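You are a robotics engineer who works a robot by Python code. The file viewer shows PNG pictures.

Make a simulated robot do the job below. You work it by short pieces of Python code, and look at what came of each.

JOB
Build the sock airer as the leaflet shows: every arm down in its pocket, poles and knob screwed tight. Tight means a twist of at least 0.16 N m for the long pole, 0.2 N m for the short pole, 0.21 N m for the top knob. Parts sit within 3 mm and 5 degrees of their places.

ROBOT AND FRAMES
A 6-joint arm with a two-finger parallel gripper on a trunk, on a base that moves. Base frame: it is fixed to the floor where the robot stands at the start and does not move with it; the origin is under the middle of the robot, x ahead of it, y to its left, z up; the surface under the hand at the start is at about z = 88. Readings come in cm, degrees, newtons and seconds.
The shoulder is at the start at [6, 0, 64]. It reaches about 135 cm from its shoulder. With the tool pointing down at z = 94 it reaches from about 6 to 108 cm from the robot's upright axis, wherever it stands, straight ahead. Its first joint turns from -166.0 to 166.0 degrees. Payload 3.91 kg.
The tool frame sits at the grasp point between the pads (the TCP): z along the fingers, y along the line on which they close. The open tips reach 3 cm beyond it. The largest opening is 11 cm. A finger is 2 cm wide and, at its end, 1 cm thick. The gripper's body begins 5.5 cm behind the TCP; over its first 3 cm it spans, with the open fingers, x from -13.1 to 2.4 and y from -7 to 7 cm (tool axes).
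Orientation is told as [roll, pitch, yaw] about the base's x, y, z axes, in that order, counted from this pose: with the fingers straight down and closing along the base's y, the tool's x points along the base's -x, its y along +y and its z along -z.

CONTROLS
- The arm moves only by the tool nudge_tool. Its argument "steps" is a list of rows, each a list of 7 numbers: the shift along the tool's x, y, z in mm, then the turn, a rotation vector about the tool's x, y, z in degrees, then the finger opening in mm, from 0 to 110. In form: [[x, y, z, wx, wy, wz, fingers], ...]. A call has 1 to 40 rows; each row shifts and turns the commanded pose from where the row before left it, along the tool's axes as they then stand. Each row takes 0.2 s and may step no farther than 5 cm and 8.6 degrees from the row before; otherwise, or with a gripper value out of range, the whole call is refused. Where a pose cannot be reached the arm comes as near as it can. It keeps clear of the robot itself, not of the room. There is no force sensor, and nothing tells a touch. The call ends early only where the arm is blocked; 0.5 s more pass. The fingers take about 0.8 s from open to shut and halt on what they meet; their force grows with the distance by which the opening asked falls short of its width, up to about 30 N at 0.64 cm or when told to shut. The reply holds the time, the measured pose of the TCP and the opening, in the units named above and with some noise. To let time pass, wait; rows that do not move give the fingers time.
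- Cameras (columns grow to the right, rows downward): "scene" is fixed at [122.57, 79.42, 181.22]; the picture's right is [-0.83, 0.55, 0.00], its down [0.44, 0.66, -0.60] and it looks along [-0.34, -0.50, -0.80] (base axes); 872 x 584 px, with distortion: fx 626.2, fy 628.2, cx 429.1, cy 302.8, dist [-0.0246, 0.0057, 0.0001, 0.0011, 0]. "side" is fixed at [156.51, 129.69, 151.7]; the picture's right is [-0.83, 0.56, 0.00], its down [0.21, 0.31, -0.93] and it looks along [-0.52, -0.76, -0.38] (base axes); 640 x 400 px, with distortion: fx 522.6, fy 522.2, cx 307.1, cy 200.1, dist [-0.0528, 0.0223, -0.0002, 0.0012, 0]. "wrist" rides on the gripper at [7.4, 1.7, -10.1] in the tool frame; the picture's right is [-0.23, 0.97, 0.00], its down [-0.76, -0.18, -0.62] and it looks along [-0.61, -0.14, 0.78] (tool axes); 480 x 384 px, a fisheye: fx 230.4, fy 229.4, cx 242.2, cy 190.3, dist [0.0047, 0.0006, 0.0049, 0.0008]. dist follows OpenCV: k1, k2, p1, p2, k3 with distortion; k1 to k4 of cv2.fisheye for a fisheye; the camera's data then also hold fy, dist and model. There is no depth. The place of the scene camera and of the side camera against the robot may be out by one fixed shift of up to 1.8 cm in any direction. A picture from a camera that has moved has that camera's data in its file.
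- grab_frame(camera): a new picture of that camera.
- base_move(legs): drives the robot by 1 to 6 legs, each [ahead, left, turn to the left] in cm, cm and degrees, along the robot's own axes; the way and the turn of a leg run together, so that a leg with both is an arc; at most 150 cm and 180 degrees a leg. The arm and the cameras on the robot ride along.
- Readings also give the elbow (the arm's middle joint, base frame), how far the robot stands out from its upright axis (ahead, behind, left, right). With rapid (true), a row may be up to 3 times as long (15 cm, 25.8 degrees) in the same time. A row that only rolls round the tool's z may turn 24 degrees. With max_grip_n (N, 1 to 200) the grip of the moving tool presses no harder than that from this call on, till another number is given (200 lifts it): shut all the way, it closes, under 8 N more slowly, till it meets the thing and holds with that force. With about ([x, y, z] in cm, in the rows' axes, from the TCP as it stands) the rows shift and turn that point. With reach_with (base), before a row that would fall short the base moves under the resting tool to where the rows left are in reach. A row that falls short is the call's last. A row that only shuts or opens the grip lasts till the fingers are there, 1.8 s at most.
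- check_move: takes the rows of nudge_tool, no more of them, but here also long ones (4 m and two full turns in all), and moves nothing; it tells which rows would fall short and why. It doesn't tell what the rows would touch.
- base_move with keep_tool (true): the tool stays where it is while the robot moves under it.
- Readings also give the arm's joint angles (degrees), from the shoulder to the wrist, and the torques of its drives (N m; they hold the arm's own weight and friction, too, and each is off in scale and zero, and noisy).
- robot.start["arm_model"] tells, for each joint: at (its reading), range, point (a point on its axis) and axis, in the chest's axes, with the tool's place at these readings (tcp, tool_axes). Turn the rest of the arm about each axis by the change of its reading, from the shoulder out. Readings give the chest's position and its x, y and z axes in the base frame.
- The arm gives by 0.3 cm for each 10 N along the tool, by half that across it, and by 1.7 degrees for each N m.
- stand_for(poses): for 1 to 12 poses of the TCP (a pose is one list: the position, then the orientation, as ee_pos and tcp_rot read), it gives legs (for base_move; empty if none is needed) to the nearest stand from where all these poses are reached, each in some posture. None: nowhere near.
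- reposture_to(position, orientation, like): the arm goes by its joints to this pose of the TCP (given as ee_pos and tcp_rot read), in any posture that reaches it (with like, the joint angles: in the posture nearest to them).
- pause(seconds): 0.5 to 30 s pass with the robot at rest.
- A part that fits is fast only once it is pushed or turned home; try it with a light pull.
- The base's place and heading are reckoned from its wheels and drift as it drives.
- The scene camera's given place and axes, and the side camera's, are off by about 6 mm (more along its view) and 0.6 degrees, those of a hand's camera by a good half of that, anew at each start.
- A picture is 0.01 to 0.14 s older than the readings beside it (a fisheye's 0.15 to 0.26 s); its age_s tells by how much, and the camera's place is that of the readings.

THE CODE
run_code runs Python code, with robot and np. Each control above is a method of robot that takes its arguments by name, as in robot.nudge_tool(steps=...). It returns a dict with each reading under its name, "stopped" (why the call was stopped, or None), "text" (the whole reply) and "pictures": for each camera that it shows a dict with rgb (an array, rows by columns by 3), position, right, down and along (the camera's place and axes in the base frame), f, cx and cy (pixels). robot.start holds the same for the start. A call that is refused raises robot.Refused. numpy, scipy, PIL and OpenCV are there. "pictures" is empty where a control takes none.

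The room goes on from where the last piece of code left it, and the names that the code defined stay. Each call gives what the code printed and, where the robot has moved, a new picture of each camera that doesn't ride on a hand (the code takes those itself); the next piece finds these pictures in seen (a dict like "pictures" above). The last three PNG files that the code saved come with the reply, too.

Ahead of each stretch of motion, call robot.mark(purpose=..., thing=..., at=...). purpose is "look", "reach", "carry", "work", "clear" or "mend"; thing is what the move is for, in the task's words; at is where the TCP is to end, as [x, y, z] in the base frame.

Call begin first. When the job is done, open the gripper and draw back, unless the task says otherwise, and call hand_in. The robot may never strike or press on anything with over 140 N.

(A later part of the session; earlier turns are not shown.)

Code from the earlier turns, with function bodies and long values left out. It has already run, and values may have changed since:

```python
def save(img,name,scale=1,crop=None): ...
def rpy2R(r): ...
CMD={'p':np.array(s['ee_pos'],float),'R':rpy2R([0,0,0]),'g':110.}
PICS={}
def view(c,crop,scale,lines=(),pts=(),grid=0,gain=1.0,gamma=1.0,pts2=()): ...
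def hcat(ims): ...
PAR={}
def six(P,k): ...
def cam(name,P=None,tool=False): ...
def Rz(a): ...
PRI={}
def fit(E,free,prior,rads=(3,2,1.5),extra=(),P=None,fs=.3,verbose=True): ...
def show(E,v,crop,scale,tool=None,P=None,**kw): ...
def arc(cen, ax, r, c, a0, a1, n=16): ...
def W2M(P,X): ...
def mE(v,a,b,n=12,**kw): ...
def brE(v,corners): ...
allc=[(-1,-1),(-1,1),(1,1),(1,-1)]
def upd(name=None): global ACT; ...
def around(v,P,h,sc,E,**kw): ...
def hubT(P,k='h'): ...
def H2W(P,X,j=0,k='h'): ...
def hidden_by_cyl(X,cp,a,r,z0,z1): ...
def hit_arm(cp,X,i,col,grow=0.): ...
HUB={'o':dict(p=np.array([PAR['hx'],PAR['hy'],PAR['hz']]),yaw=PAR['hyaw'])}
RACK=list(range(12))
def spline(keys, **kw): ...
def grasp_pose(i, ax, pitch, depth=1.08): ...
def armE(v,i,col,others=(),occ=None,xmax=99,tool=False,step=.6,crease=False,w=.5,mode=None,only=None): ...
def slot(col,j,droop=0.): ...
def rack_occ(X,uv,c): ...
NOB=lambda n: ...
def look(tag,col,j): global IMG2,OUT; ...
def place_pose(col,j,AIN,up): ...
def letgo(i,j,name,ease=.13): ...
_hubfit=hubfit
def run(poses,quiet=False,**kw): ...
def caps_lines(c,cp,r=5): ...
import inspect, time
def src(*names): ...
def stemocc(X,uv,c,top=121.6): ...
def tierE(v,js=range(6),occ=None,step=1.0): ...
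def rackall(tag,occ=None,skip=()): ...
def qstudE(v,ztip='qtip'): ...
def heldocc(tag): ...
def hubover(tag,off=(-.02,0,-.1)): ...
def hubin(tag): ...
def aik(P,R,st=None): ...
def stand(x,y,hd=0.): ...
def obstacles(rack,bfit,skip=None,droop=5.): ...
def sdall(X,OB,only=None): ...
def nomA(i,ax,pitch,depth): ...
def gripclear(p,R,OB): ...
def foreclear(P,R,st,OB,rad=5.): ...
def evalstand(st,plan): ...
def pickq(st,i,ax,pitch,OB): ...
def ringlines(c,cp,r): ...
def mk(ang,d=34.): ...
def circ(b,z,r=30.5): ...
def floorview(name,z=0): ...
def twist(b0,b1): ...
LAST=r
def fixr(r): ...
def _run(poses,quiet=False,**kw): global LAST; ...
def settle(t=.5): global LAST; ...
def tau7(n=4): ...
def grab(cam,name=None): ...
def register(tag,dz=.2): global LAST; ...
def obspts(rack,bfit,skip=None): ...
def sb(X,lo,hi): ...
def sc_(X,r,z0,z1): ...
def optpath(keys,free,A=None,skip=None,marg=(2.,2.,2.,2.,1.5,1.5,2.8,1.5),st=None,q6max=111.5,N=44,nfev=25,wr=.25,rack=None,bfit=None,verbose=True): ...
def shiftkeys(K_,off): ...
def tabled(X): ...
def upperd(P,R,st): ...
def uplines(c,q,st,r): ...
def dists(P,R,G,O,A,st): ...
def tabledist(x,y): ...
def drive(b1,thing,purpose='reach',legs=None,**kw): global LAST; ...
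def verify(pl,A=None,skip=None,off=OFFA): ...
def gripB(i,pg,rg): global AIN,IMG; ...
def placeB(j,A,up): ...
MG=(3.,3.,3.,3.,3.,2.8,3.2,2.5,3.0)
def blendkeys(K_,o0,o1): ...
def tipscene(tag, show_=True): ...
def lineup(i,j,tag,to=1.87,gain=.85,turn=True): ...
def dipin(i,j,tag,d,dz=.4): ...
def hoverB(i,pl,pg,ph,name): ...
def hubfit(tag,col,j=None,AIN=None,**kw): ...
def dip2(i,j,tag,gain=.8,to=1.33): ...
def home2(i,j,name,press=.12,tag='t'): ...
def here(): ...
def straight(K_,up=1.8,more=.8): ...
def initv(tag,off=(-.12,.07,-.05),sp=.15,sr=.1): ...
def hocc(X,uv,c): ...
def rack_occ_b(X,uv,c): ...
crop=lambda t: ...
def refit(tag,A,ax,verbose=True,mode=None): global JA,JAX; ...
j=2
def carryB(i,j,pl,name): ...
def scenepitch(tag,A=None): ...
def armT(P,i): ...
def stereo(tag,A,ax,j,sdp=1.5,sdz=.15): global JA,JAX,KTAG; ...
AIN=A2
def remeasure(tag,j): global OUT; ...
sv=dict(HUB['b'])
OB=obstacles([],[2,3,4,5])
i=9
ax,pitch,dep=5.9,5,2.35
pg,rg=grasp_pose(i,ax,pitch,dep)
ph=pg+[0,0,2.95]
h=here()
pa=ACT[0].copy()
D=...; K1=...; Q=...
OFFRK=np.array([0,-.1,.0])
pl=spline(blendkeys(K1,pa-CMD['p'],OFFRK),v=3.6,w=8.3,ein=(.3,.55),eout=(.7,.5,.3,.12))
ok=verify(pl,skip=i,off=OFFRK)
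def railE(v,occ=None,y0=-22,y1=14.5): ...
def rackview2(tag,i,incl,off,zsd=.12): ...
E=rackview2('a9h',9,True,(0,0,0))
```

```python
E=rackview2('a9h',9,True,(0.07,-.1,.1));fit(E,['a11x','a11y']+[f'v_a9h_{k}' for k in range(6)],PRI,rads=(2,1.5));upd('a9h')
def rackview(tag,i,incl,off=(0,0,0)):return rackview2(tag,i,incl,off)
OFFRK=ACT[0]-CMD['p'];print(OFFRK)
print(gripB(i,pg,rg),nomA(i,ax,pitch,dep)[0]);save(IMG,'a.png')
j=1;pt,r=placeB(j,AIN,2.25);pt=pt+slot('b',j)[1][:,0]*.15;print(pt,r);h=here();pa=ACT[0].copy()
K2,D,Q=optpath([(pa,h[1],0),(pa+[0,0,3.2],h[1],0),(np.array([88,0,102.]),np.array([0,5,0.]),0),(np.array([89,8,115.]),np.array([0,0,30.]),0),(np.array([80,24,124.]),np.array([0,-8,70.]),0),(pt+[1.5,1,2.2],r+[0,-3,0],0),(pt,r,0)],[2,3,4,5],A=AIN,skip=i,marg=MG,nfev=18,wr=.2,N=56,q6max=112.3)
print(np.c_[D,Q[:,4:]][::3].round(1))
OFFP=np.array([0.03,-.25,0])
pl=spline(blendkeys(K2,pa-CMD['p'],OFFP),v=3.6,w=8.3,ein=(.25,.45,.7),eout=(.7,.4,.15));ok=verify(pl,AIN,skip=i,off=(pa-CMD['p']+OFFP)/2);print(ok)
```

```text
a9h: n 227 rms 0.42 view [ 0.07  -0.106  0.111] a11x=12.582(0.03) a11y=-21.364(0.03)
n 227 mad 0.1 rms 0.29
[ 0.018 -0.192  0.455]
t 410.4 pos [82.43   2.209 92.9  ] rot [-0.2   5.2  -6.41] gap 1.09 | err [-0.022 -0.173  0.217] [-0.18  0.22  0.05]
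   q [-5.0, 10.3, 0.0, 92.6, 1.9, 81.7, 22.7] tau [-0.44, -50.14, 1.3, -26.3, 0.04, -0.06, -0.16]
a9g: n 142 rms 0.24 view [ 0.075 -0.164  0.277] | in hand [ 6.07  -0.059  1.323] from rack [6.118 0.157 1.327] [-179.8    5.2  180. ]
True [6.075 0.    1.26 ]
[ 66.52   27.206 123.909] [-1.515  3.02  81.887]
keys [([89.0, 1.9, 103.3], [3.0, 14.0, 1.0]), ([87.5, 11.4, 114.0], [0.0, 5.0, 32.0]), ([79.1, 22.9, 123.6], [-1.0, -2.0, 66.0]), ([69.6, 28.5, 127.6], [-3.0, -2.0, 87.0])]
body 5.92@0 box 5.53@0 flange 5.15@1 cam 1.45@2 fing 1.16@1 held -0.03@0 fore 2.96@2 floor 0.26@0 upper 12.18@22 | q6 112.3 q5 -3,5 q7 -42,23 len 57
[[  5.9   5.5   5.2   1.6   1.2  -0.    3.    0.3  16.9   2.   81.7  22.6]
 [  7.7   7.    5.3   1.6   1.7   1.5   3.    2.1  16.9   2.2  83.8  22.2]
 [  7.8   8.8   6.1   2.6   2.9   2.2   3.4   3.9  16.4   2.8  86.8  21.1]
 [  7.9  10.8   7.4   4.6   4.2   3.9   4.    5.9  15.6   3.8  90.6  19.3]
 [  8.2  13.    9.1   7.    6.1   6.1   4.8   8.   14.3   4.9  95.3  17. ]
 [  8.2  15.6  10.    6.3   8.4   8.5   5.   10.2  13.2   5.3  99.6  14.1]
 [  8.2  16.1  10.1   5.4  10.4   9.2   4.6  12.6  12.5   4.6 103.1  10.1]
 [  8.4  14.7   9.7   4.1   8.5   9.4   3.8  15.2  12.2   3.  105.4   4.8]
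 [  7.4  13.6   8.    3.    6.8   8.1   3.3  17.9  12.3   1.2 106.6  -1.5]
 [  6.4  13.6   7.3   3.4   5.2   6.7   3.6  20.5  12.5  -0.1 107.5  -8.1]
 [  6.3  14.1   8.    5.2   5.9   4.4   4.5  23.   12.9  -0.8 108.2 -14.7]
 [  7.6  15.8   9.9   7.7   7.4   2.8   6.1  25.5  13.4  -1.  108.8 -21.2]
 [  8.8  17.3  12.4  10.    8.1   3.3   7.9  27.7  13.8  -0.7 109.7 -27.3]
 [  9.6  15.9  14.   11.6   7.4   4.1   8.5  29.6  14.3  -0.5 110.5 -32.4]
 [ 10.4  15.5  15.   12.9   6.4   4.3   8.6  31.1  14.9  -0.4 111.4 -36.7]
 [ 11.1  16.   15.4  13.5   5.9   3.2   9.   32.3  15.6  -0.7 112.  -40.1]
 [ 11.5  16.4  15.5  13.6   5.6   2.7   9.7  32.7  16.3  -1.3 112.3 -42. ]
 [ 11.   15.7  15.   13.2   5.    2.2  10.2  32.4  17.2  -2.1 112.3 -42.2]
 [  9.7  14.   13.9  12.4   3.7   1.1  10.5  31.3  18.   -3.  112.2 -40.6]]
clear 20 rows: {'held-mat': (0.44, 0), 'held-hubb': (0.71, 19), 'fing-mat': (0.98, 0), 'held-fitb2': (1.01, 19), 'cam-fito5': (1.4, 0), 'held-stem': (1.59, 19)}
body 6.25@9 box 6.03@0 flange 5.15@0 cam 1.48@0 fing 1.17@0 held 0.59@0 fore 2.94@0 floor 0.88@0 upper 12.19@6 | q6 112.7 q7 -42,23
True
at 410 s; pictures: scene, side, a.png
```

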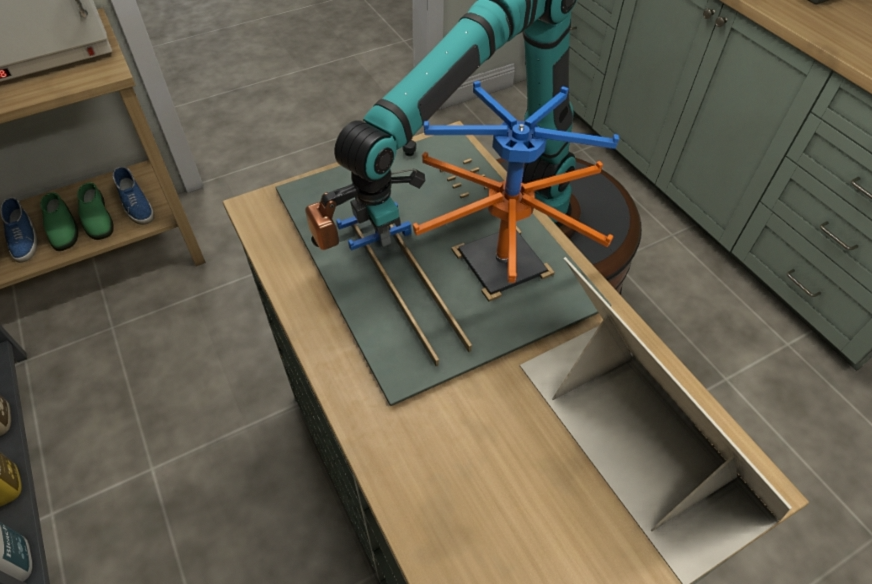

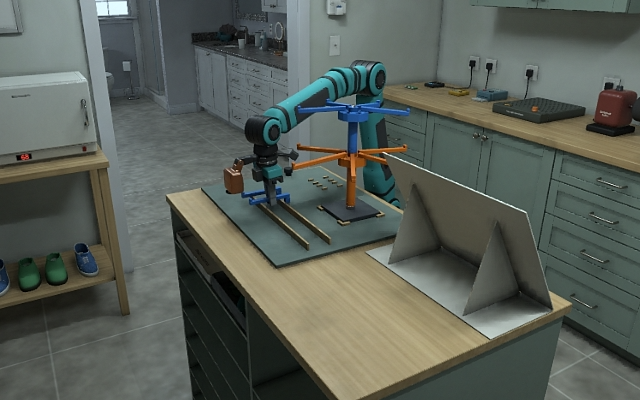

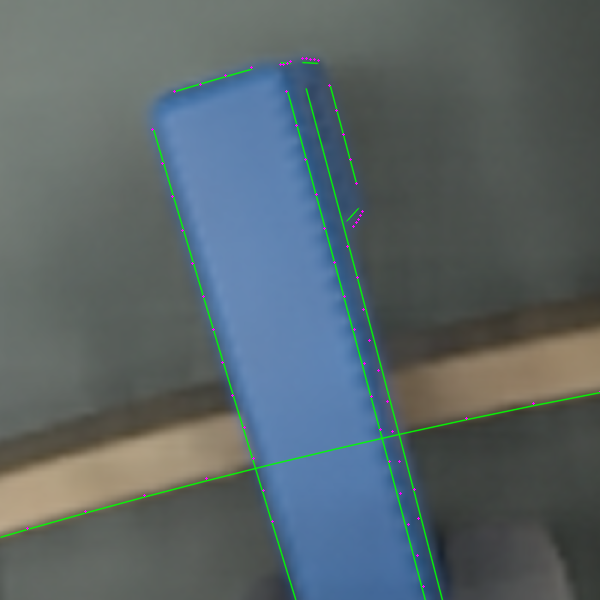

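```python
OFFP=np.array([0.03,-.25,-.1])
pl=spline(blendkeys(K2,pa-CMD['p'],OFFP),v=3.6,w=8.3,ein=(.25,.45,.7),eout=(.7,.4,.15));ok=verify(pl,AIN,skip=i,off=(pa-CMD['p']+OFFP)/2)
VOFF=(.1,-.2,-.15)
if ok:
    print(carryB(i,j,pl,'blue arm 5'))
    A2,im=stereo('a9p',AIN,5.9,j,sdp=.7);save(im,'b.png');save(view(cam('a9p'),(80,0,380,200),4),'c.png')
```

```text
clear 20 rows: {'held-mat': (0.39, 0), 'held-hubb': (0.71, 19), 'fing-mat': (0.93, 0), 'held-fitb2': (1.01, 19), 'cam-fito5': (1.4, 0), 'held-stem': (1.59, 19)}
body 6.25@9 box 5.99@0 flange 5.15@0 cam 1.49@0 fing 1.18@0 held 0.54@0 fore 2.95@0 floor 0.83@0 upper 12.19@6 | q6 112.7 q7 -42,23
t 415.5 pos [ 66.288  27.235 124.12 ] rot [-1.3   3.   82.09] gap 1.09 | err [-0.202 -0.221  0.111] [0.05 0.21 0.19]
   q [-32.0, 12.6, 0.0, 56.3, -3.2, 112.4, -39.7] tau [-0.37, -49.84, 1.51, -22.77, 0.12, -0.51, -0.1]
a9p: n 48 rms 0.20 yaw 20.86 tilt [-1.5 -2.1] view [ 0.17 -0.26 -0.16] | off (rad,tan,up) [-0.072  0.071  2.293] ang [0.1 0.1 1.3]
act-cmd [-0.023 -0.472 -0.056]
True
Jx=0.002(0.02) Jy=0.013(0.02) Jz=0.006(0.06) Jt=-0.156(0.28) Jp=-0.080(0.57)
n 78 mad 0.32 rms 0.47
scene shift [0.038, -0.035, 0.016] e [-0.067  0.097  2.291] ang [ 0.1 -0.   1.2]
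at 416 s; pictures: scene, side, a.png, b.png, c.png
```

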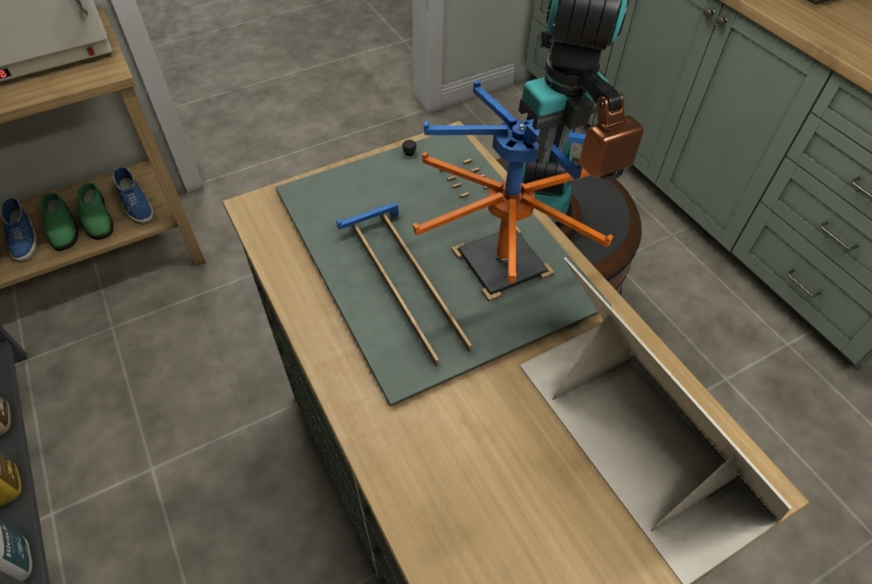

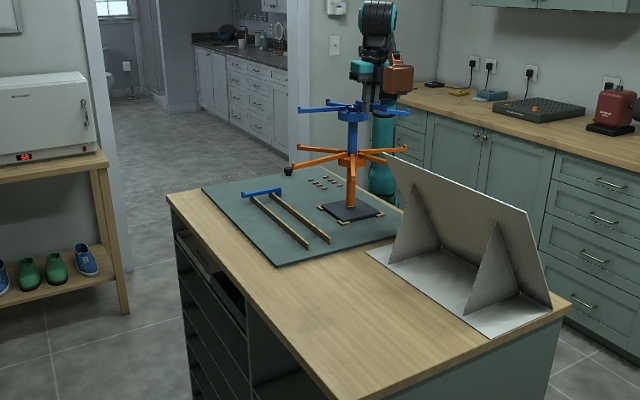

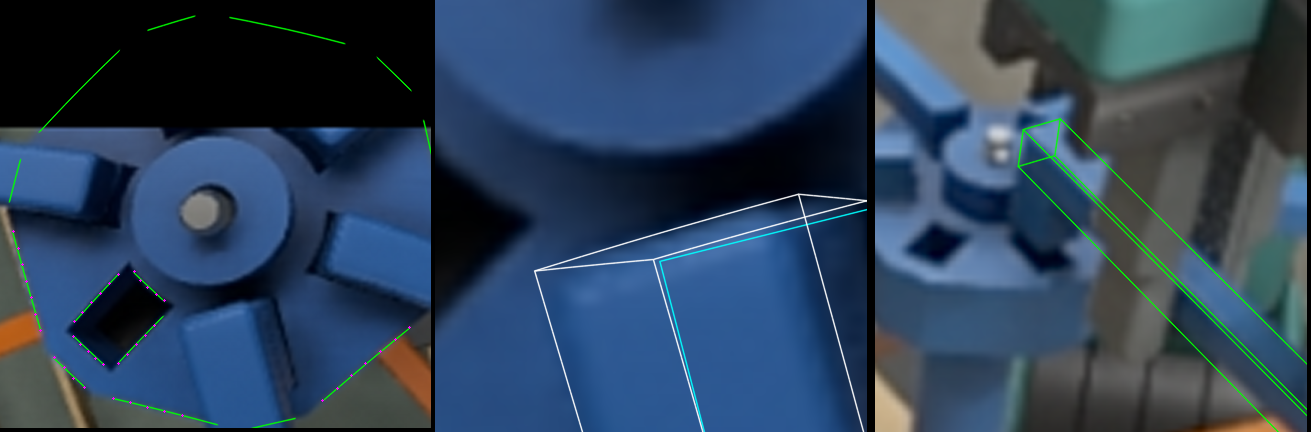

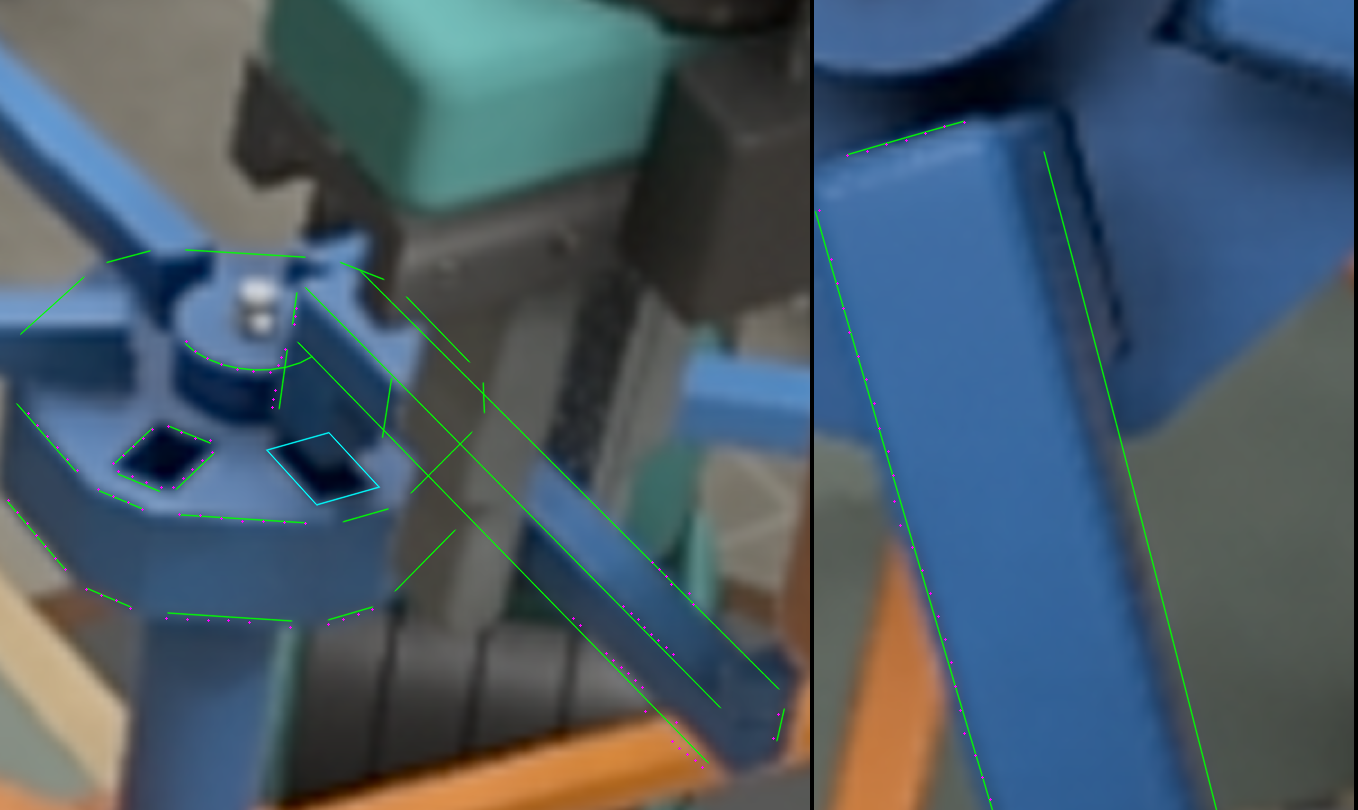

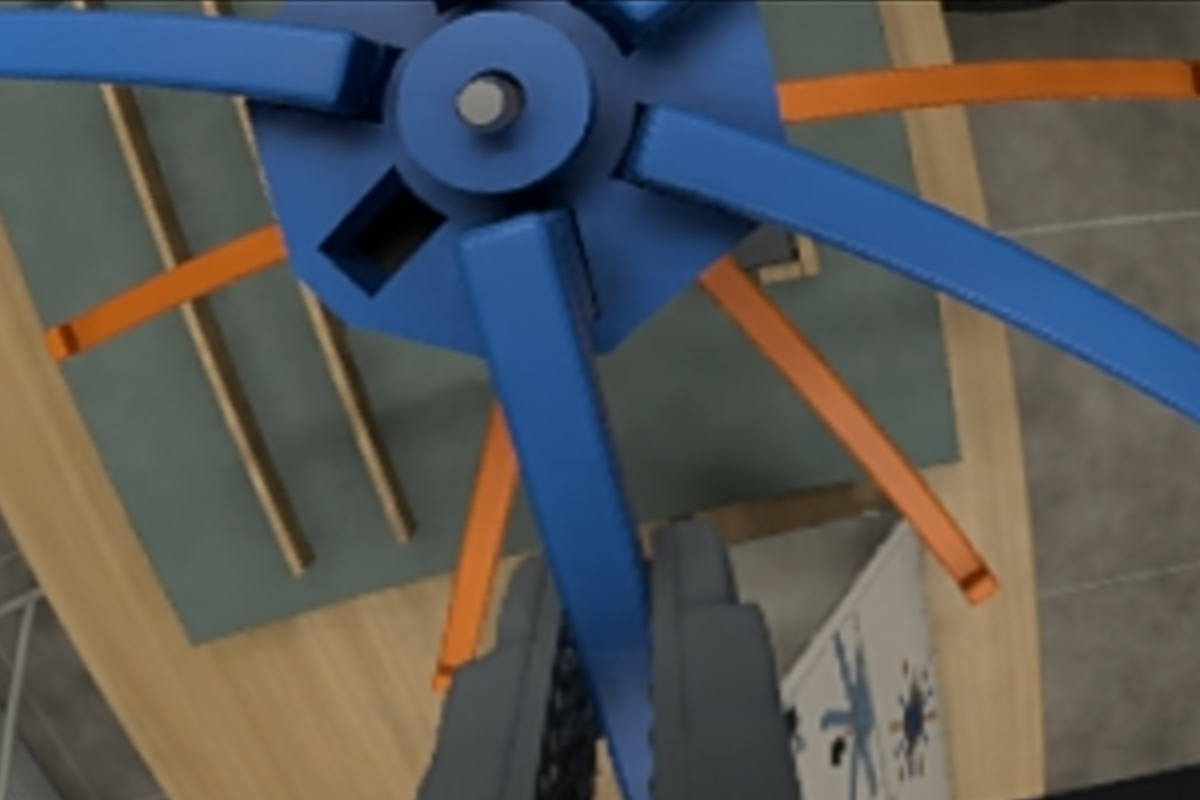

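```python
s=inspect.getsource(_hubfit).replace("    for rad in((7,5)","    E+=bossE(tag,occ)\n    for rad in((7,5)")
def bossE(v,occ):
    def vis(X,uv,c):
        p,R=hubT(PAR);return ~occ(X,uv,c)&~hidden_by_cyl(X,c['position'],p,.55,p[2]+1.22,p[2]+2.2)
    return [dict(v=v,sil=1,name='boss',mode='B',vis=vis,w=.4,f=lambda P,c:arc(H2W(P,(0,0,P['hbz']))[0],hubT(P)[1][:,2],P['rb'],c,-175,175,36))]
exec(s,globals())
OUT,E=hubfit('a9p','b',j,AIN);save(around('a9p',HUB['b']['p'],66,6,E),'b.png')
def lineup(i,j,tag,to=1.87,gain=.85,turn=.7):
    o=OUT;lat=-o['lat']*gain;g=max(o['e'][2]-to,-.1);p0=CMD['p'].copy();R0_=CMD['R']
    da=-o['ang'][2]*turn*(abs(o['ang'][2])>.5);piv=o['tb']-(ACT[0]-p0)
    run([(piv+Rz(da*f)@(p0-piv)+lat*f-[0,0,g*z],Rz(da*f)@R0_,0) for f,z in zip((.35,.8,1,1),(.15,.45,.8,1))],quiet=True)
    look(f'a{i}{tag}','b',j);print('tau',LAST['joint torques'][:4])
lineup(i,j,'q',to=1.95,gain=.55);save(hcat([IMG2,tipscene('a9q')]),'a.png')
```

```text
a9p: n 75 rms 0.20 yaw 20.62 tilt [-1.7 -1.6] view [ 0.17 -0.27 -0.15] | off (rad,tan,up) [-0.087  0.076  2.327] ang [ 0.4 -0.4  1.6]
a9q: n 74 rms 0.16 yaw 20.75 tilt [-1.9 -1.2] view [ 0.07 -0.29 -0.07] | off (rad,tan,up) [-0.088  0.061  2.015] ang [ 0.5 -0.7  0.3]
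tau [-0.59, -49.42, 0.46, -23.81]
at 418 s; pictures: scene, side, b.png, a.png
```

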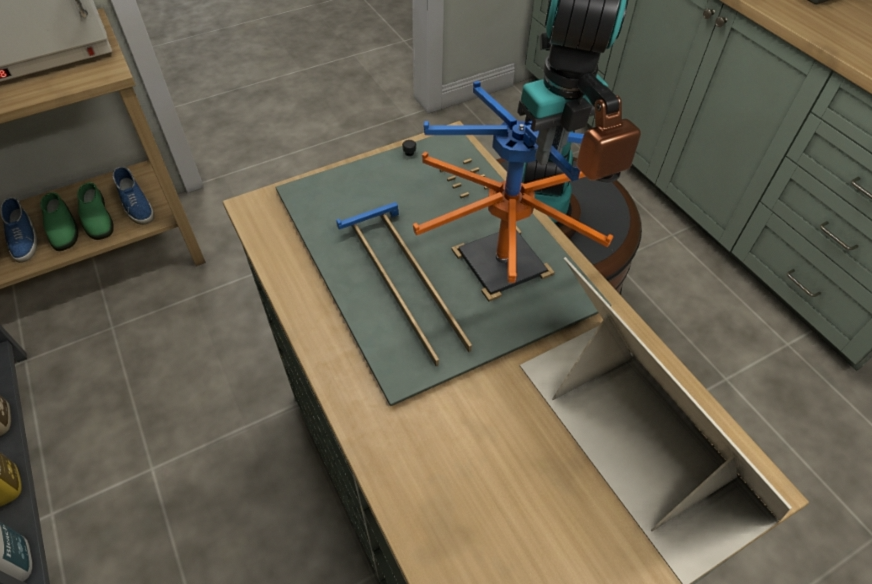

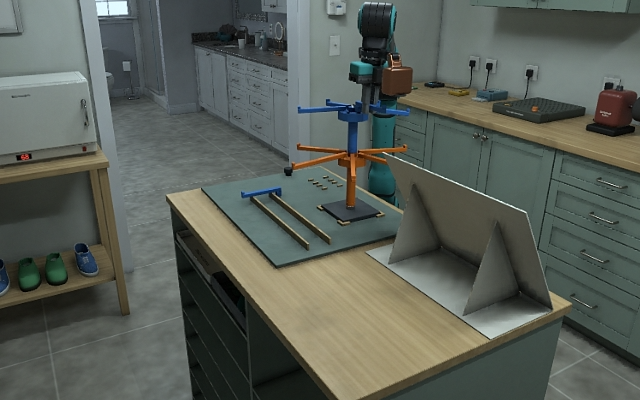

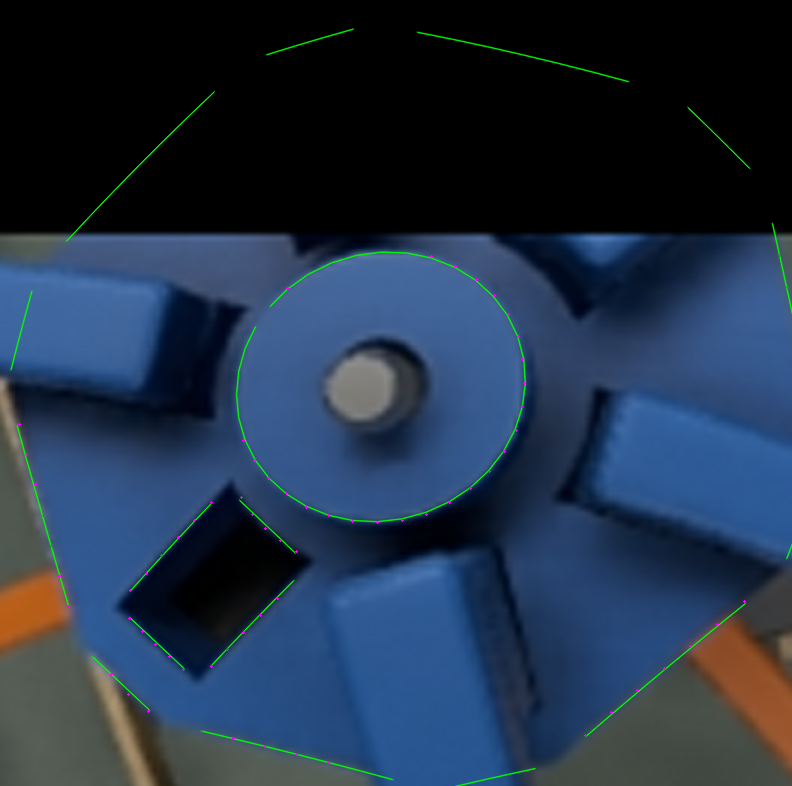

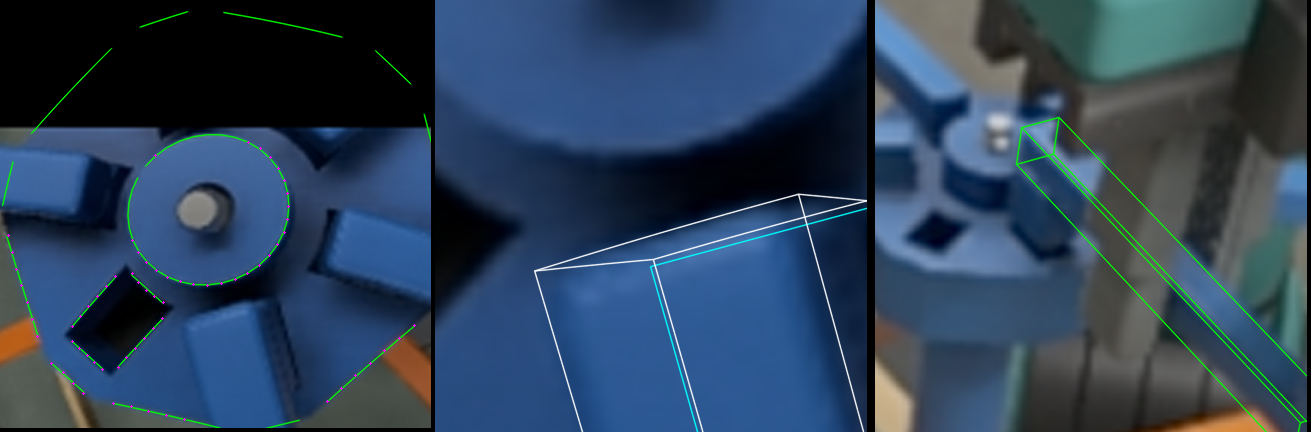

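```python
dipin(i,j,'r',(.105,-.035),dz=OUT['e'][2]-1.47);save(hcat([IMG2,tipscene('a9r')]),'a.png')
```

```text
a9r: n 71 rms 0.17 yaw 20.81 tilt [-0.6 -0.2] view [ 0.06 -0.27 -0.04] | off (rad,tan,up) [0.097 0.016 1.667] ang [-0.7 -1.9  0.3]
tau [-0.18, -49.98, 0.94, -24.72, 0.11, -0.29]
at 419 s; pictures: scene, side, a.png
```

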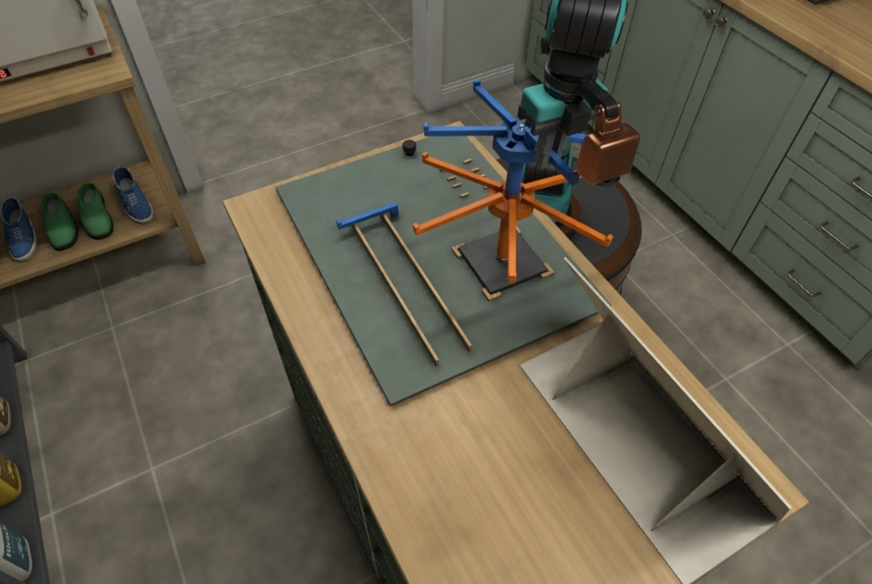

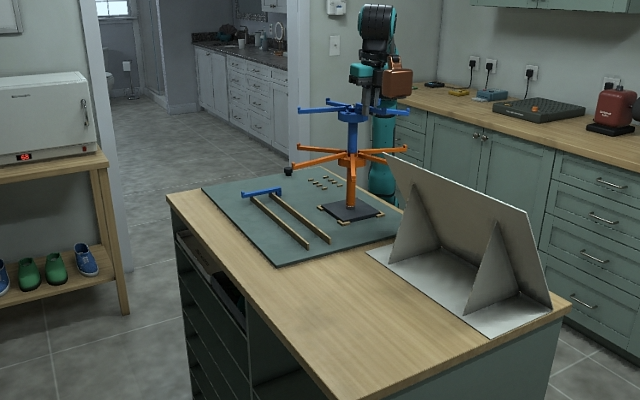

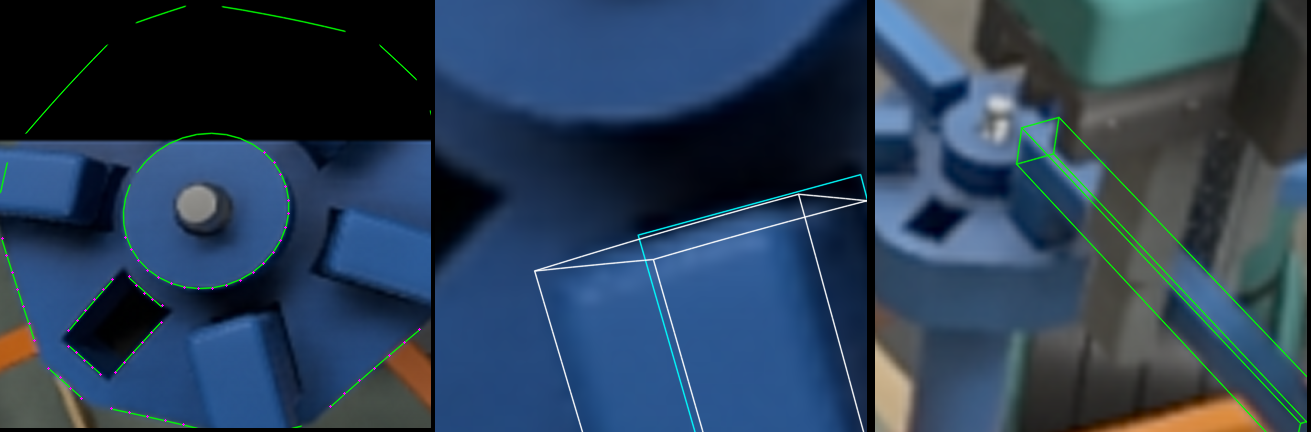

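```python
p0=CMD['p'].copy();lat=OUT['Rs']@[-.075,0,0]
run([(p0+lat*f+[0,0,z],CMD['R'],0) for f,z in zip((.6,1,1,1,1),(.02,.02,0,-.08,-.18))],quiet=True)
look('a9s','b',j);print('tau',LAST['joint torques'][:6]);save(hcat([IMG2,tipscene('a9s')]),'a.png')
```

```text
a9s: n 72 rms 0.15 yaw 20.01 tilt [-1.1 -0.7] view [ 0.08 -0.33 -0.07] | off (rad,tan,up) [-0.038  0.015  1.4  ] ang [-0.2 -1.3  1. ]
tau [-0.47, -48.06, 0.51, -23.36, 0.09, -0.03]
at 421 s; pictures: scene, side, a.png
```

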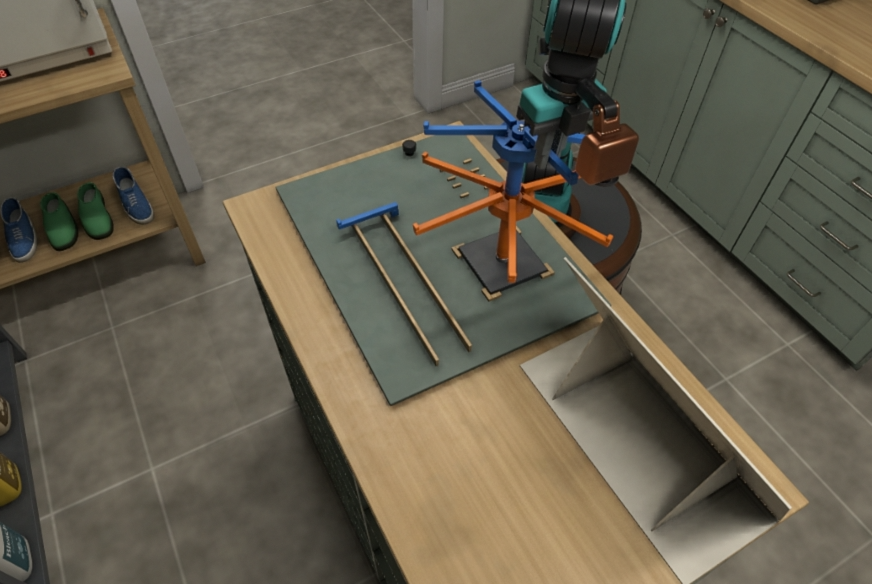

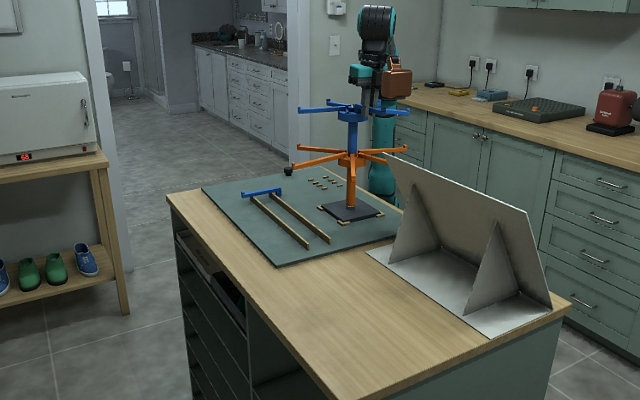

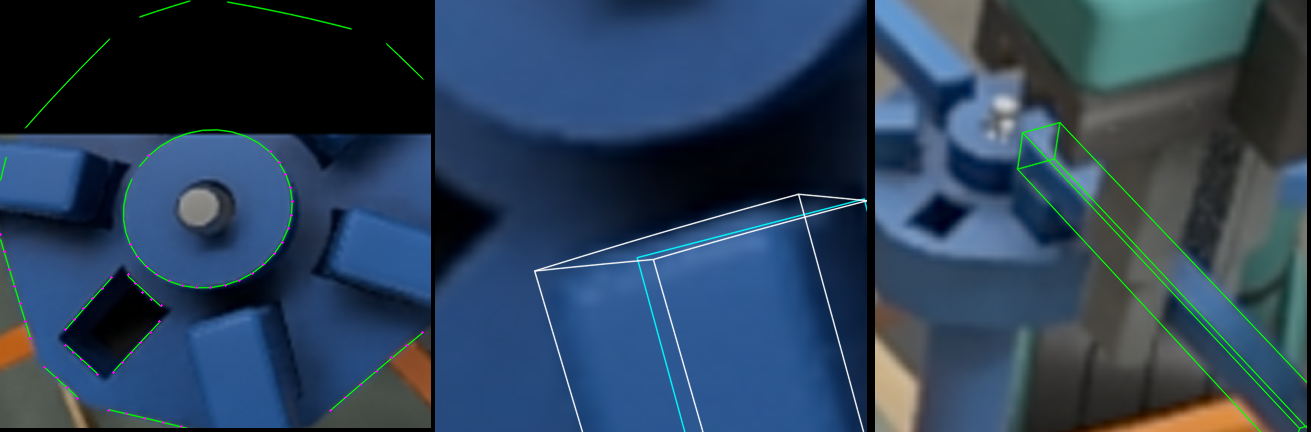

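```python
print(home2(i,j,'blue arm 5'))
```

```text
a9t: n 70 rms 0.16 yaw 21.29 tilt [-0.3  0.3] view [ 0.12 -0.22 -0.08] | off (rad,tan,up) [0.051 0.028 0.039] ang [-0.8 -2.1  0.7]
tau [-1.01, -49.59, 0.57, -23.5]
True
at 423 s; pictures: scene, side, a.png
```

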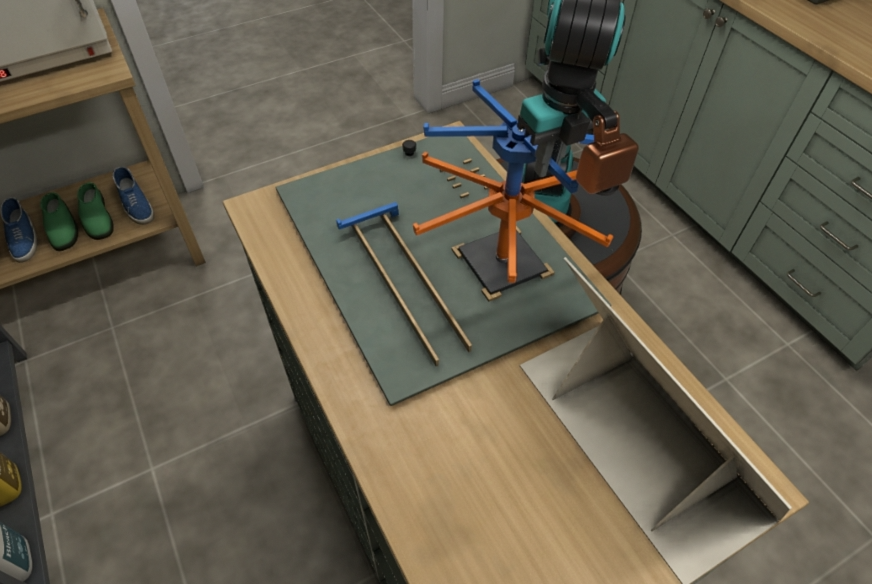

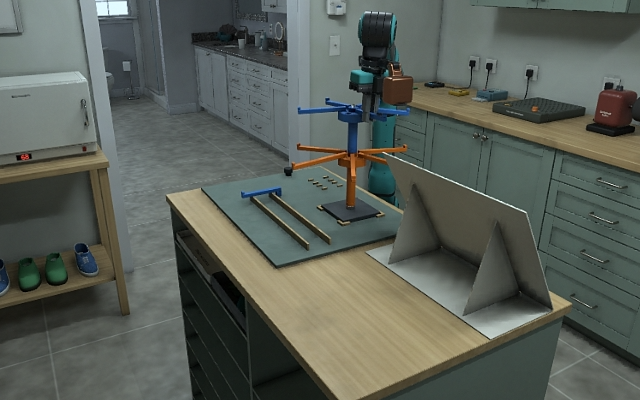

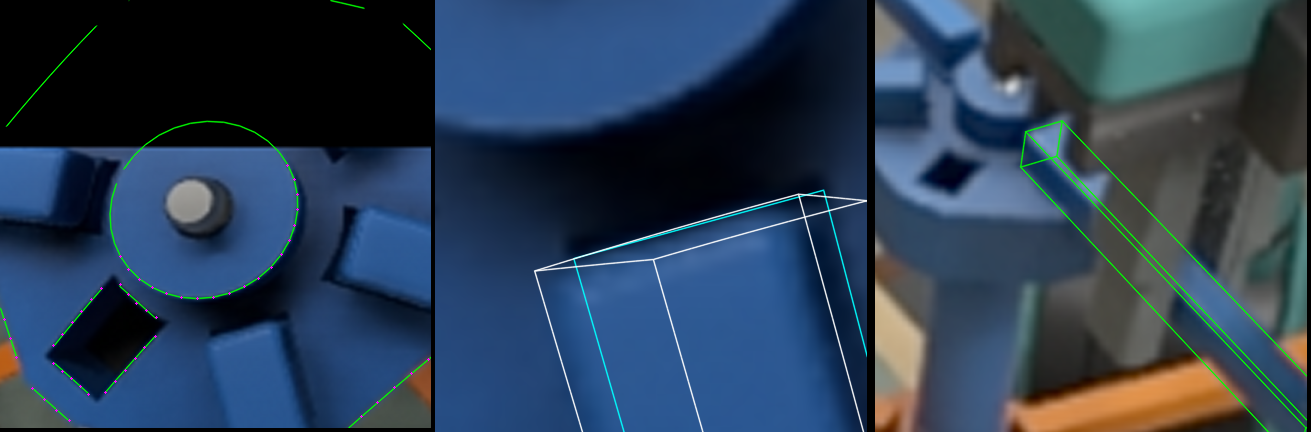

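```python
letgo(i,j,'blue arm 5',ease=.05);HUB['b']['tilt']=np.array([-2.3,-.9])
i=11;ax,pitch,dep=2.1,0,1.05
pg,rg=grasp_pose(i,ax,pitch,dep);ph=pg+[0,0,1.75];h=here();pa=ACT[0].copy();print(h,pg,pa-CMD['p'])
K1,D,Q=optpath([(pa,h[1],23),(pa+[0,0,2.],h[1]+[0,-1.5,0],23),(pa+[0,0,4.2],h[1]+[0,-5,0],23),(np.array([76,20,127.]),np.array([0,-8,60.]),23),(np.array([86,4,120.]),np.array([0,-3,25.]),23),(np.array([84,-6,108.]),np.array([0,0,0.]),22),(ph+[1,-.5,4],rg,22),(ph,rg,22)],[3,4,5,6],skip=i,marg=MG,nfev=18,wr=.2,N=56,q6max=112)
print(np.c_[D,Q[:,4:]][::3].round(1))
OFFRK=np.array([.03,-.25,.35])
pl=spline(blendkeys(K1,pa-CMD['p'],OFFRK),v=3.6,w=8.3,ein=(.3,.55),eout=(.7,.5,.3,.12));ok=verify(pl,skip=i,off=OFFRK*[1,1,.3]);print(ok,np.array([x[0]-CMD['p'] for x in pl[:4]]))
```

```text
(array([ 66.547,  27.575, 121.443]), array([-1.515,  3.02 , 81.75 ]), 23) [77.716 -3.735 94.362] [ 0.014 -0.433  0.101]
keys [([76.3, 18.9, 127.4], [-0.0, -4.0, 55.0]), ([84.4, 8.1, 120.7], [0.0, -1.0, 26.0]), ([84.1, -0.1, 111.1], [0.0, -0.0, 7.0]), ([80.8, -3.5, 102.7], [0.0, -0.0, -2.0])]
body 2.98@36 box 5.42@0 flange 3.90@55 cam 1.46@55 fing 0.20@0 held 9.00@0 fore 5.37@55 floor 3.81@55 upper 15.03@30 | q6 112.0 q5 -3,1 q7 -39,20 len 60
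[[  6.3   5.4  10.6   9.6   0.2   9.    9.9  29.2  18.8  -3.2 108.9 -39.4]
 [  7.5   6.6  11.9  10.7   0.2   9.   10.4  30.4  18.6  -2.5 109.6 -39.5]
 [  8.5   7.7  12.8  11.5   0.6   9.   10.9  31.5  18.6  -1.8 110.1 -39.4]
 [  9.2   8.7  13.6  12.2   1.2   9.   11.3  32.3  18.5  -1.1 110.2 -39.4]
 [  9.9   9.4  14.   12.7   1.6   9.   11.6  33.   18.3  -0.4 110.3 -38.6]
 [ 10.4  10.   14.4  13.2   2.1   9.   11.7  33.6  17.9   0.3 110.7 -36.1]
 [ 10.7  11.1  14.9  13.9   3.5   9.   11.9  34.2  17.2   0.8 111.4 -31.9]
 [ 10.8  13.8  15.6  14.7   4.9   9.   12.1  34.4  16.3   1.1 112.  -26.5]
 [ 10.9  16.7  15.2  14.2   5.1   9.   12.   33.7  15.6   1.1 111.5 -20.9]
 [  9.2  15.8  13.3  12.9   3.4   9.   10.7  32.1  15.2   0.7 110.1 -15.1]
 [  6.9  14.5  11.1  10.5   3.    9.    9.7  29.8  15.    0.4 108.   -9.3]
 [  4.7  13.6   9.1   8.5   3.8   9.    9.1  27.2  15.3   0.2 105.2  -4.1]
 [  3.   12.5   7.6   6.9   5.4   9.    8.8  24.3  15.9   0.1 101.8   0.5]
 [  3.8  11.9   7.1   6.3   7.    9.    8.5  21.2  16.7   0.1  98.1   4.4]
 [  4.9  12.1   7.7   6.7   8.9   9.    8.1  18.2  17.4   0.1  94.7   7.7]
 [  6.1  12.6   7.5   7.8   8.4   9.    7.7  15.3  18.2   0.2  91.4  10.4]
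 [  6.9  12.9   7.1   6.9   7.6   9.    7.   12.5  18.9   0.3  88.   12.7]
 [  5.   12.7   6.7   3.9   6.6   9.    6.4   9.1  19.7   0.2  84.2  15.4]
 [  3.6  10.1   4.3   1.5   3.2   9.    5.9   5.2  20.4   0.1  80.   18.5]]
clear 21 rows: {'fing-fitb1': (0.44, 0)}
body 2.92@11 box 6.53@0 flange 3.90@20 cam 1.40@19 fing 0.21@0 held 9.00@0 fore 5.18@20 floor 3.57@20 upper 15.04@8 | q6 111.9 q7 -39,20
True [[-0.    -0.001  1.03 ]
 [-0.001 -0.016  2.918]
 [ 2.162 -1.878  4.397]
 [ 4.737 -4.073  4.954]]
at 423 s; pictures: scene, side
```

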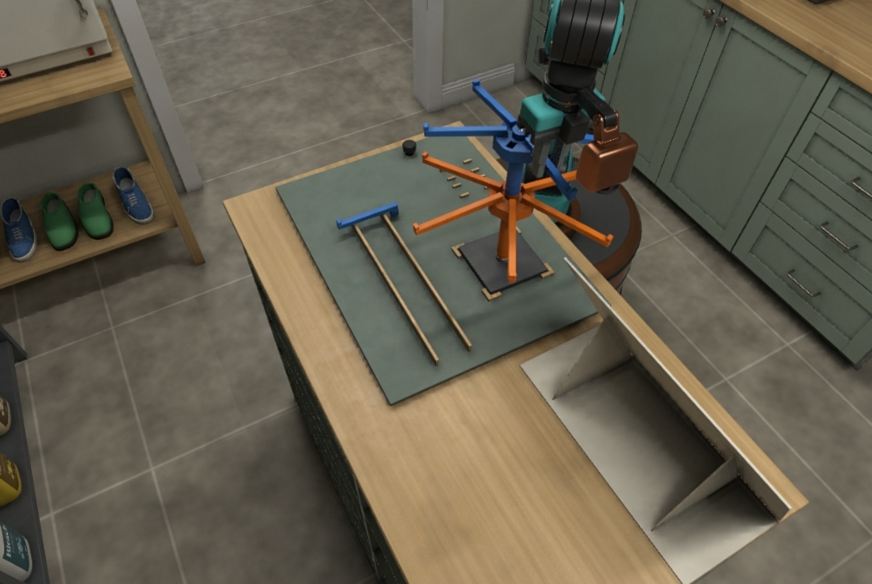

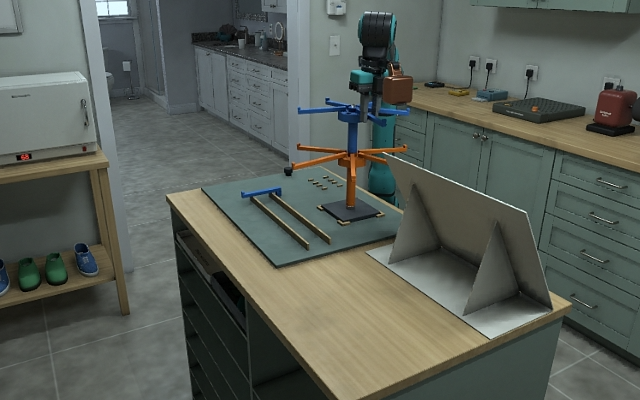

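```python
pl=spline(blendkeys(K1,pa-CMD['p'],OFFRK),v=3.6,w=8.3,ein=(.3,.45,.3,.5,.8),eout=(.7,.5,.3,.12));ok=verify(pl,skip=i,off=OFFRK*[1,1,.3]);print(ok,np.array([x[0]-CMD['p'] for x in pl[:5]]))
if ok:print(hoverB(i,pl,pg,ph,'blue arm 6'))
```

```text
clear 22 rows: {'fing-fitb1': (0.44, 0)}
body 2.88@12 box 6.56@0 flange 3.90@21 cam 1.40@20 fing 0.21@0 held 9.00@0 fore 5.18@21 floor 3.57@21 upper 15.06@9 | q6 111.8 q7 -39,20
True [[-0.    -0.001  1.06 ]
 [-0.001 -0.012  2.65 ]
 [ 0.267 -0.255  3.567]
 [ 1.516 -1.326  4.197]
 [ 3.625 -3.125  4.745]]
t 428.9 pos [77.768 -3.727 96.11 ] rot [-0.1   0.3  -6.21] gap 2.29 | err [ 0.082 -0.242  0.348] [-0.07  0.31  0.25]
   q [-1.7, 2.7, 0.0, 98.6, 0.0, 78.8, 19.5] tau [-1.72, -38.0, 1.22, -25.96, -0.08, -0.51, -0.17]
a11h: n 104 rms 0.33 view [ 0.147 -0.145  0.114] | hover err [ 0.199 -0.086  0.102] [-0.1    0.309 -6.237]
True
at 429 s; pictures: scene, side, a.png
```

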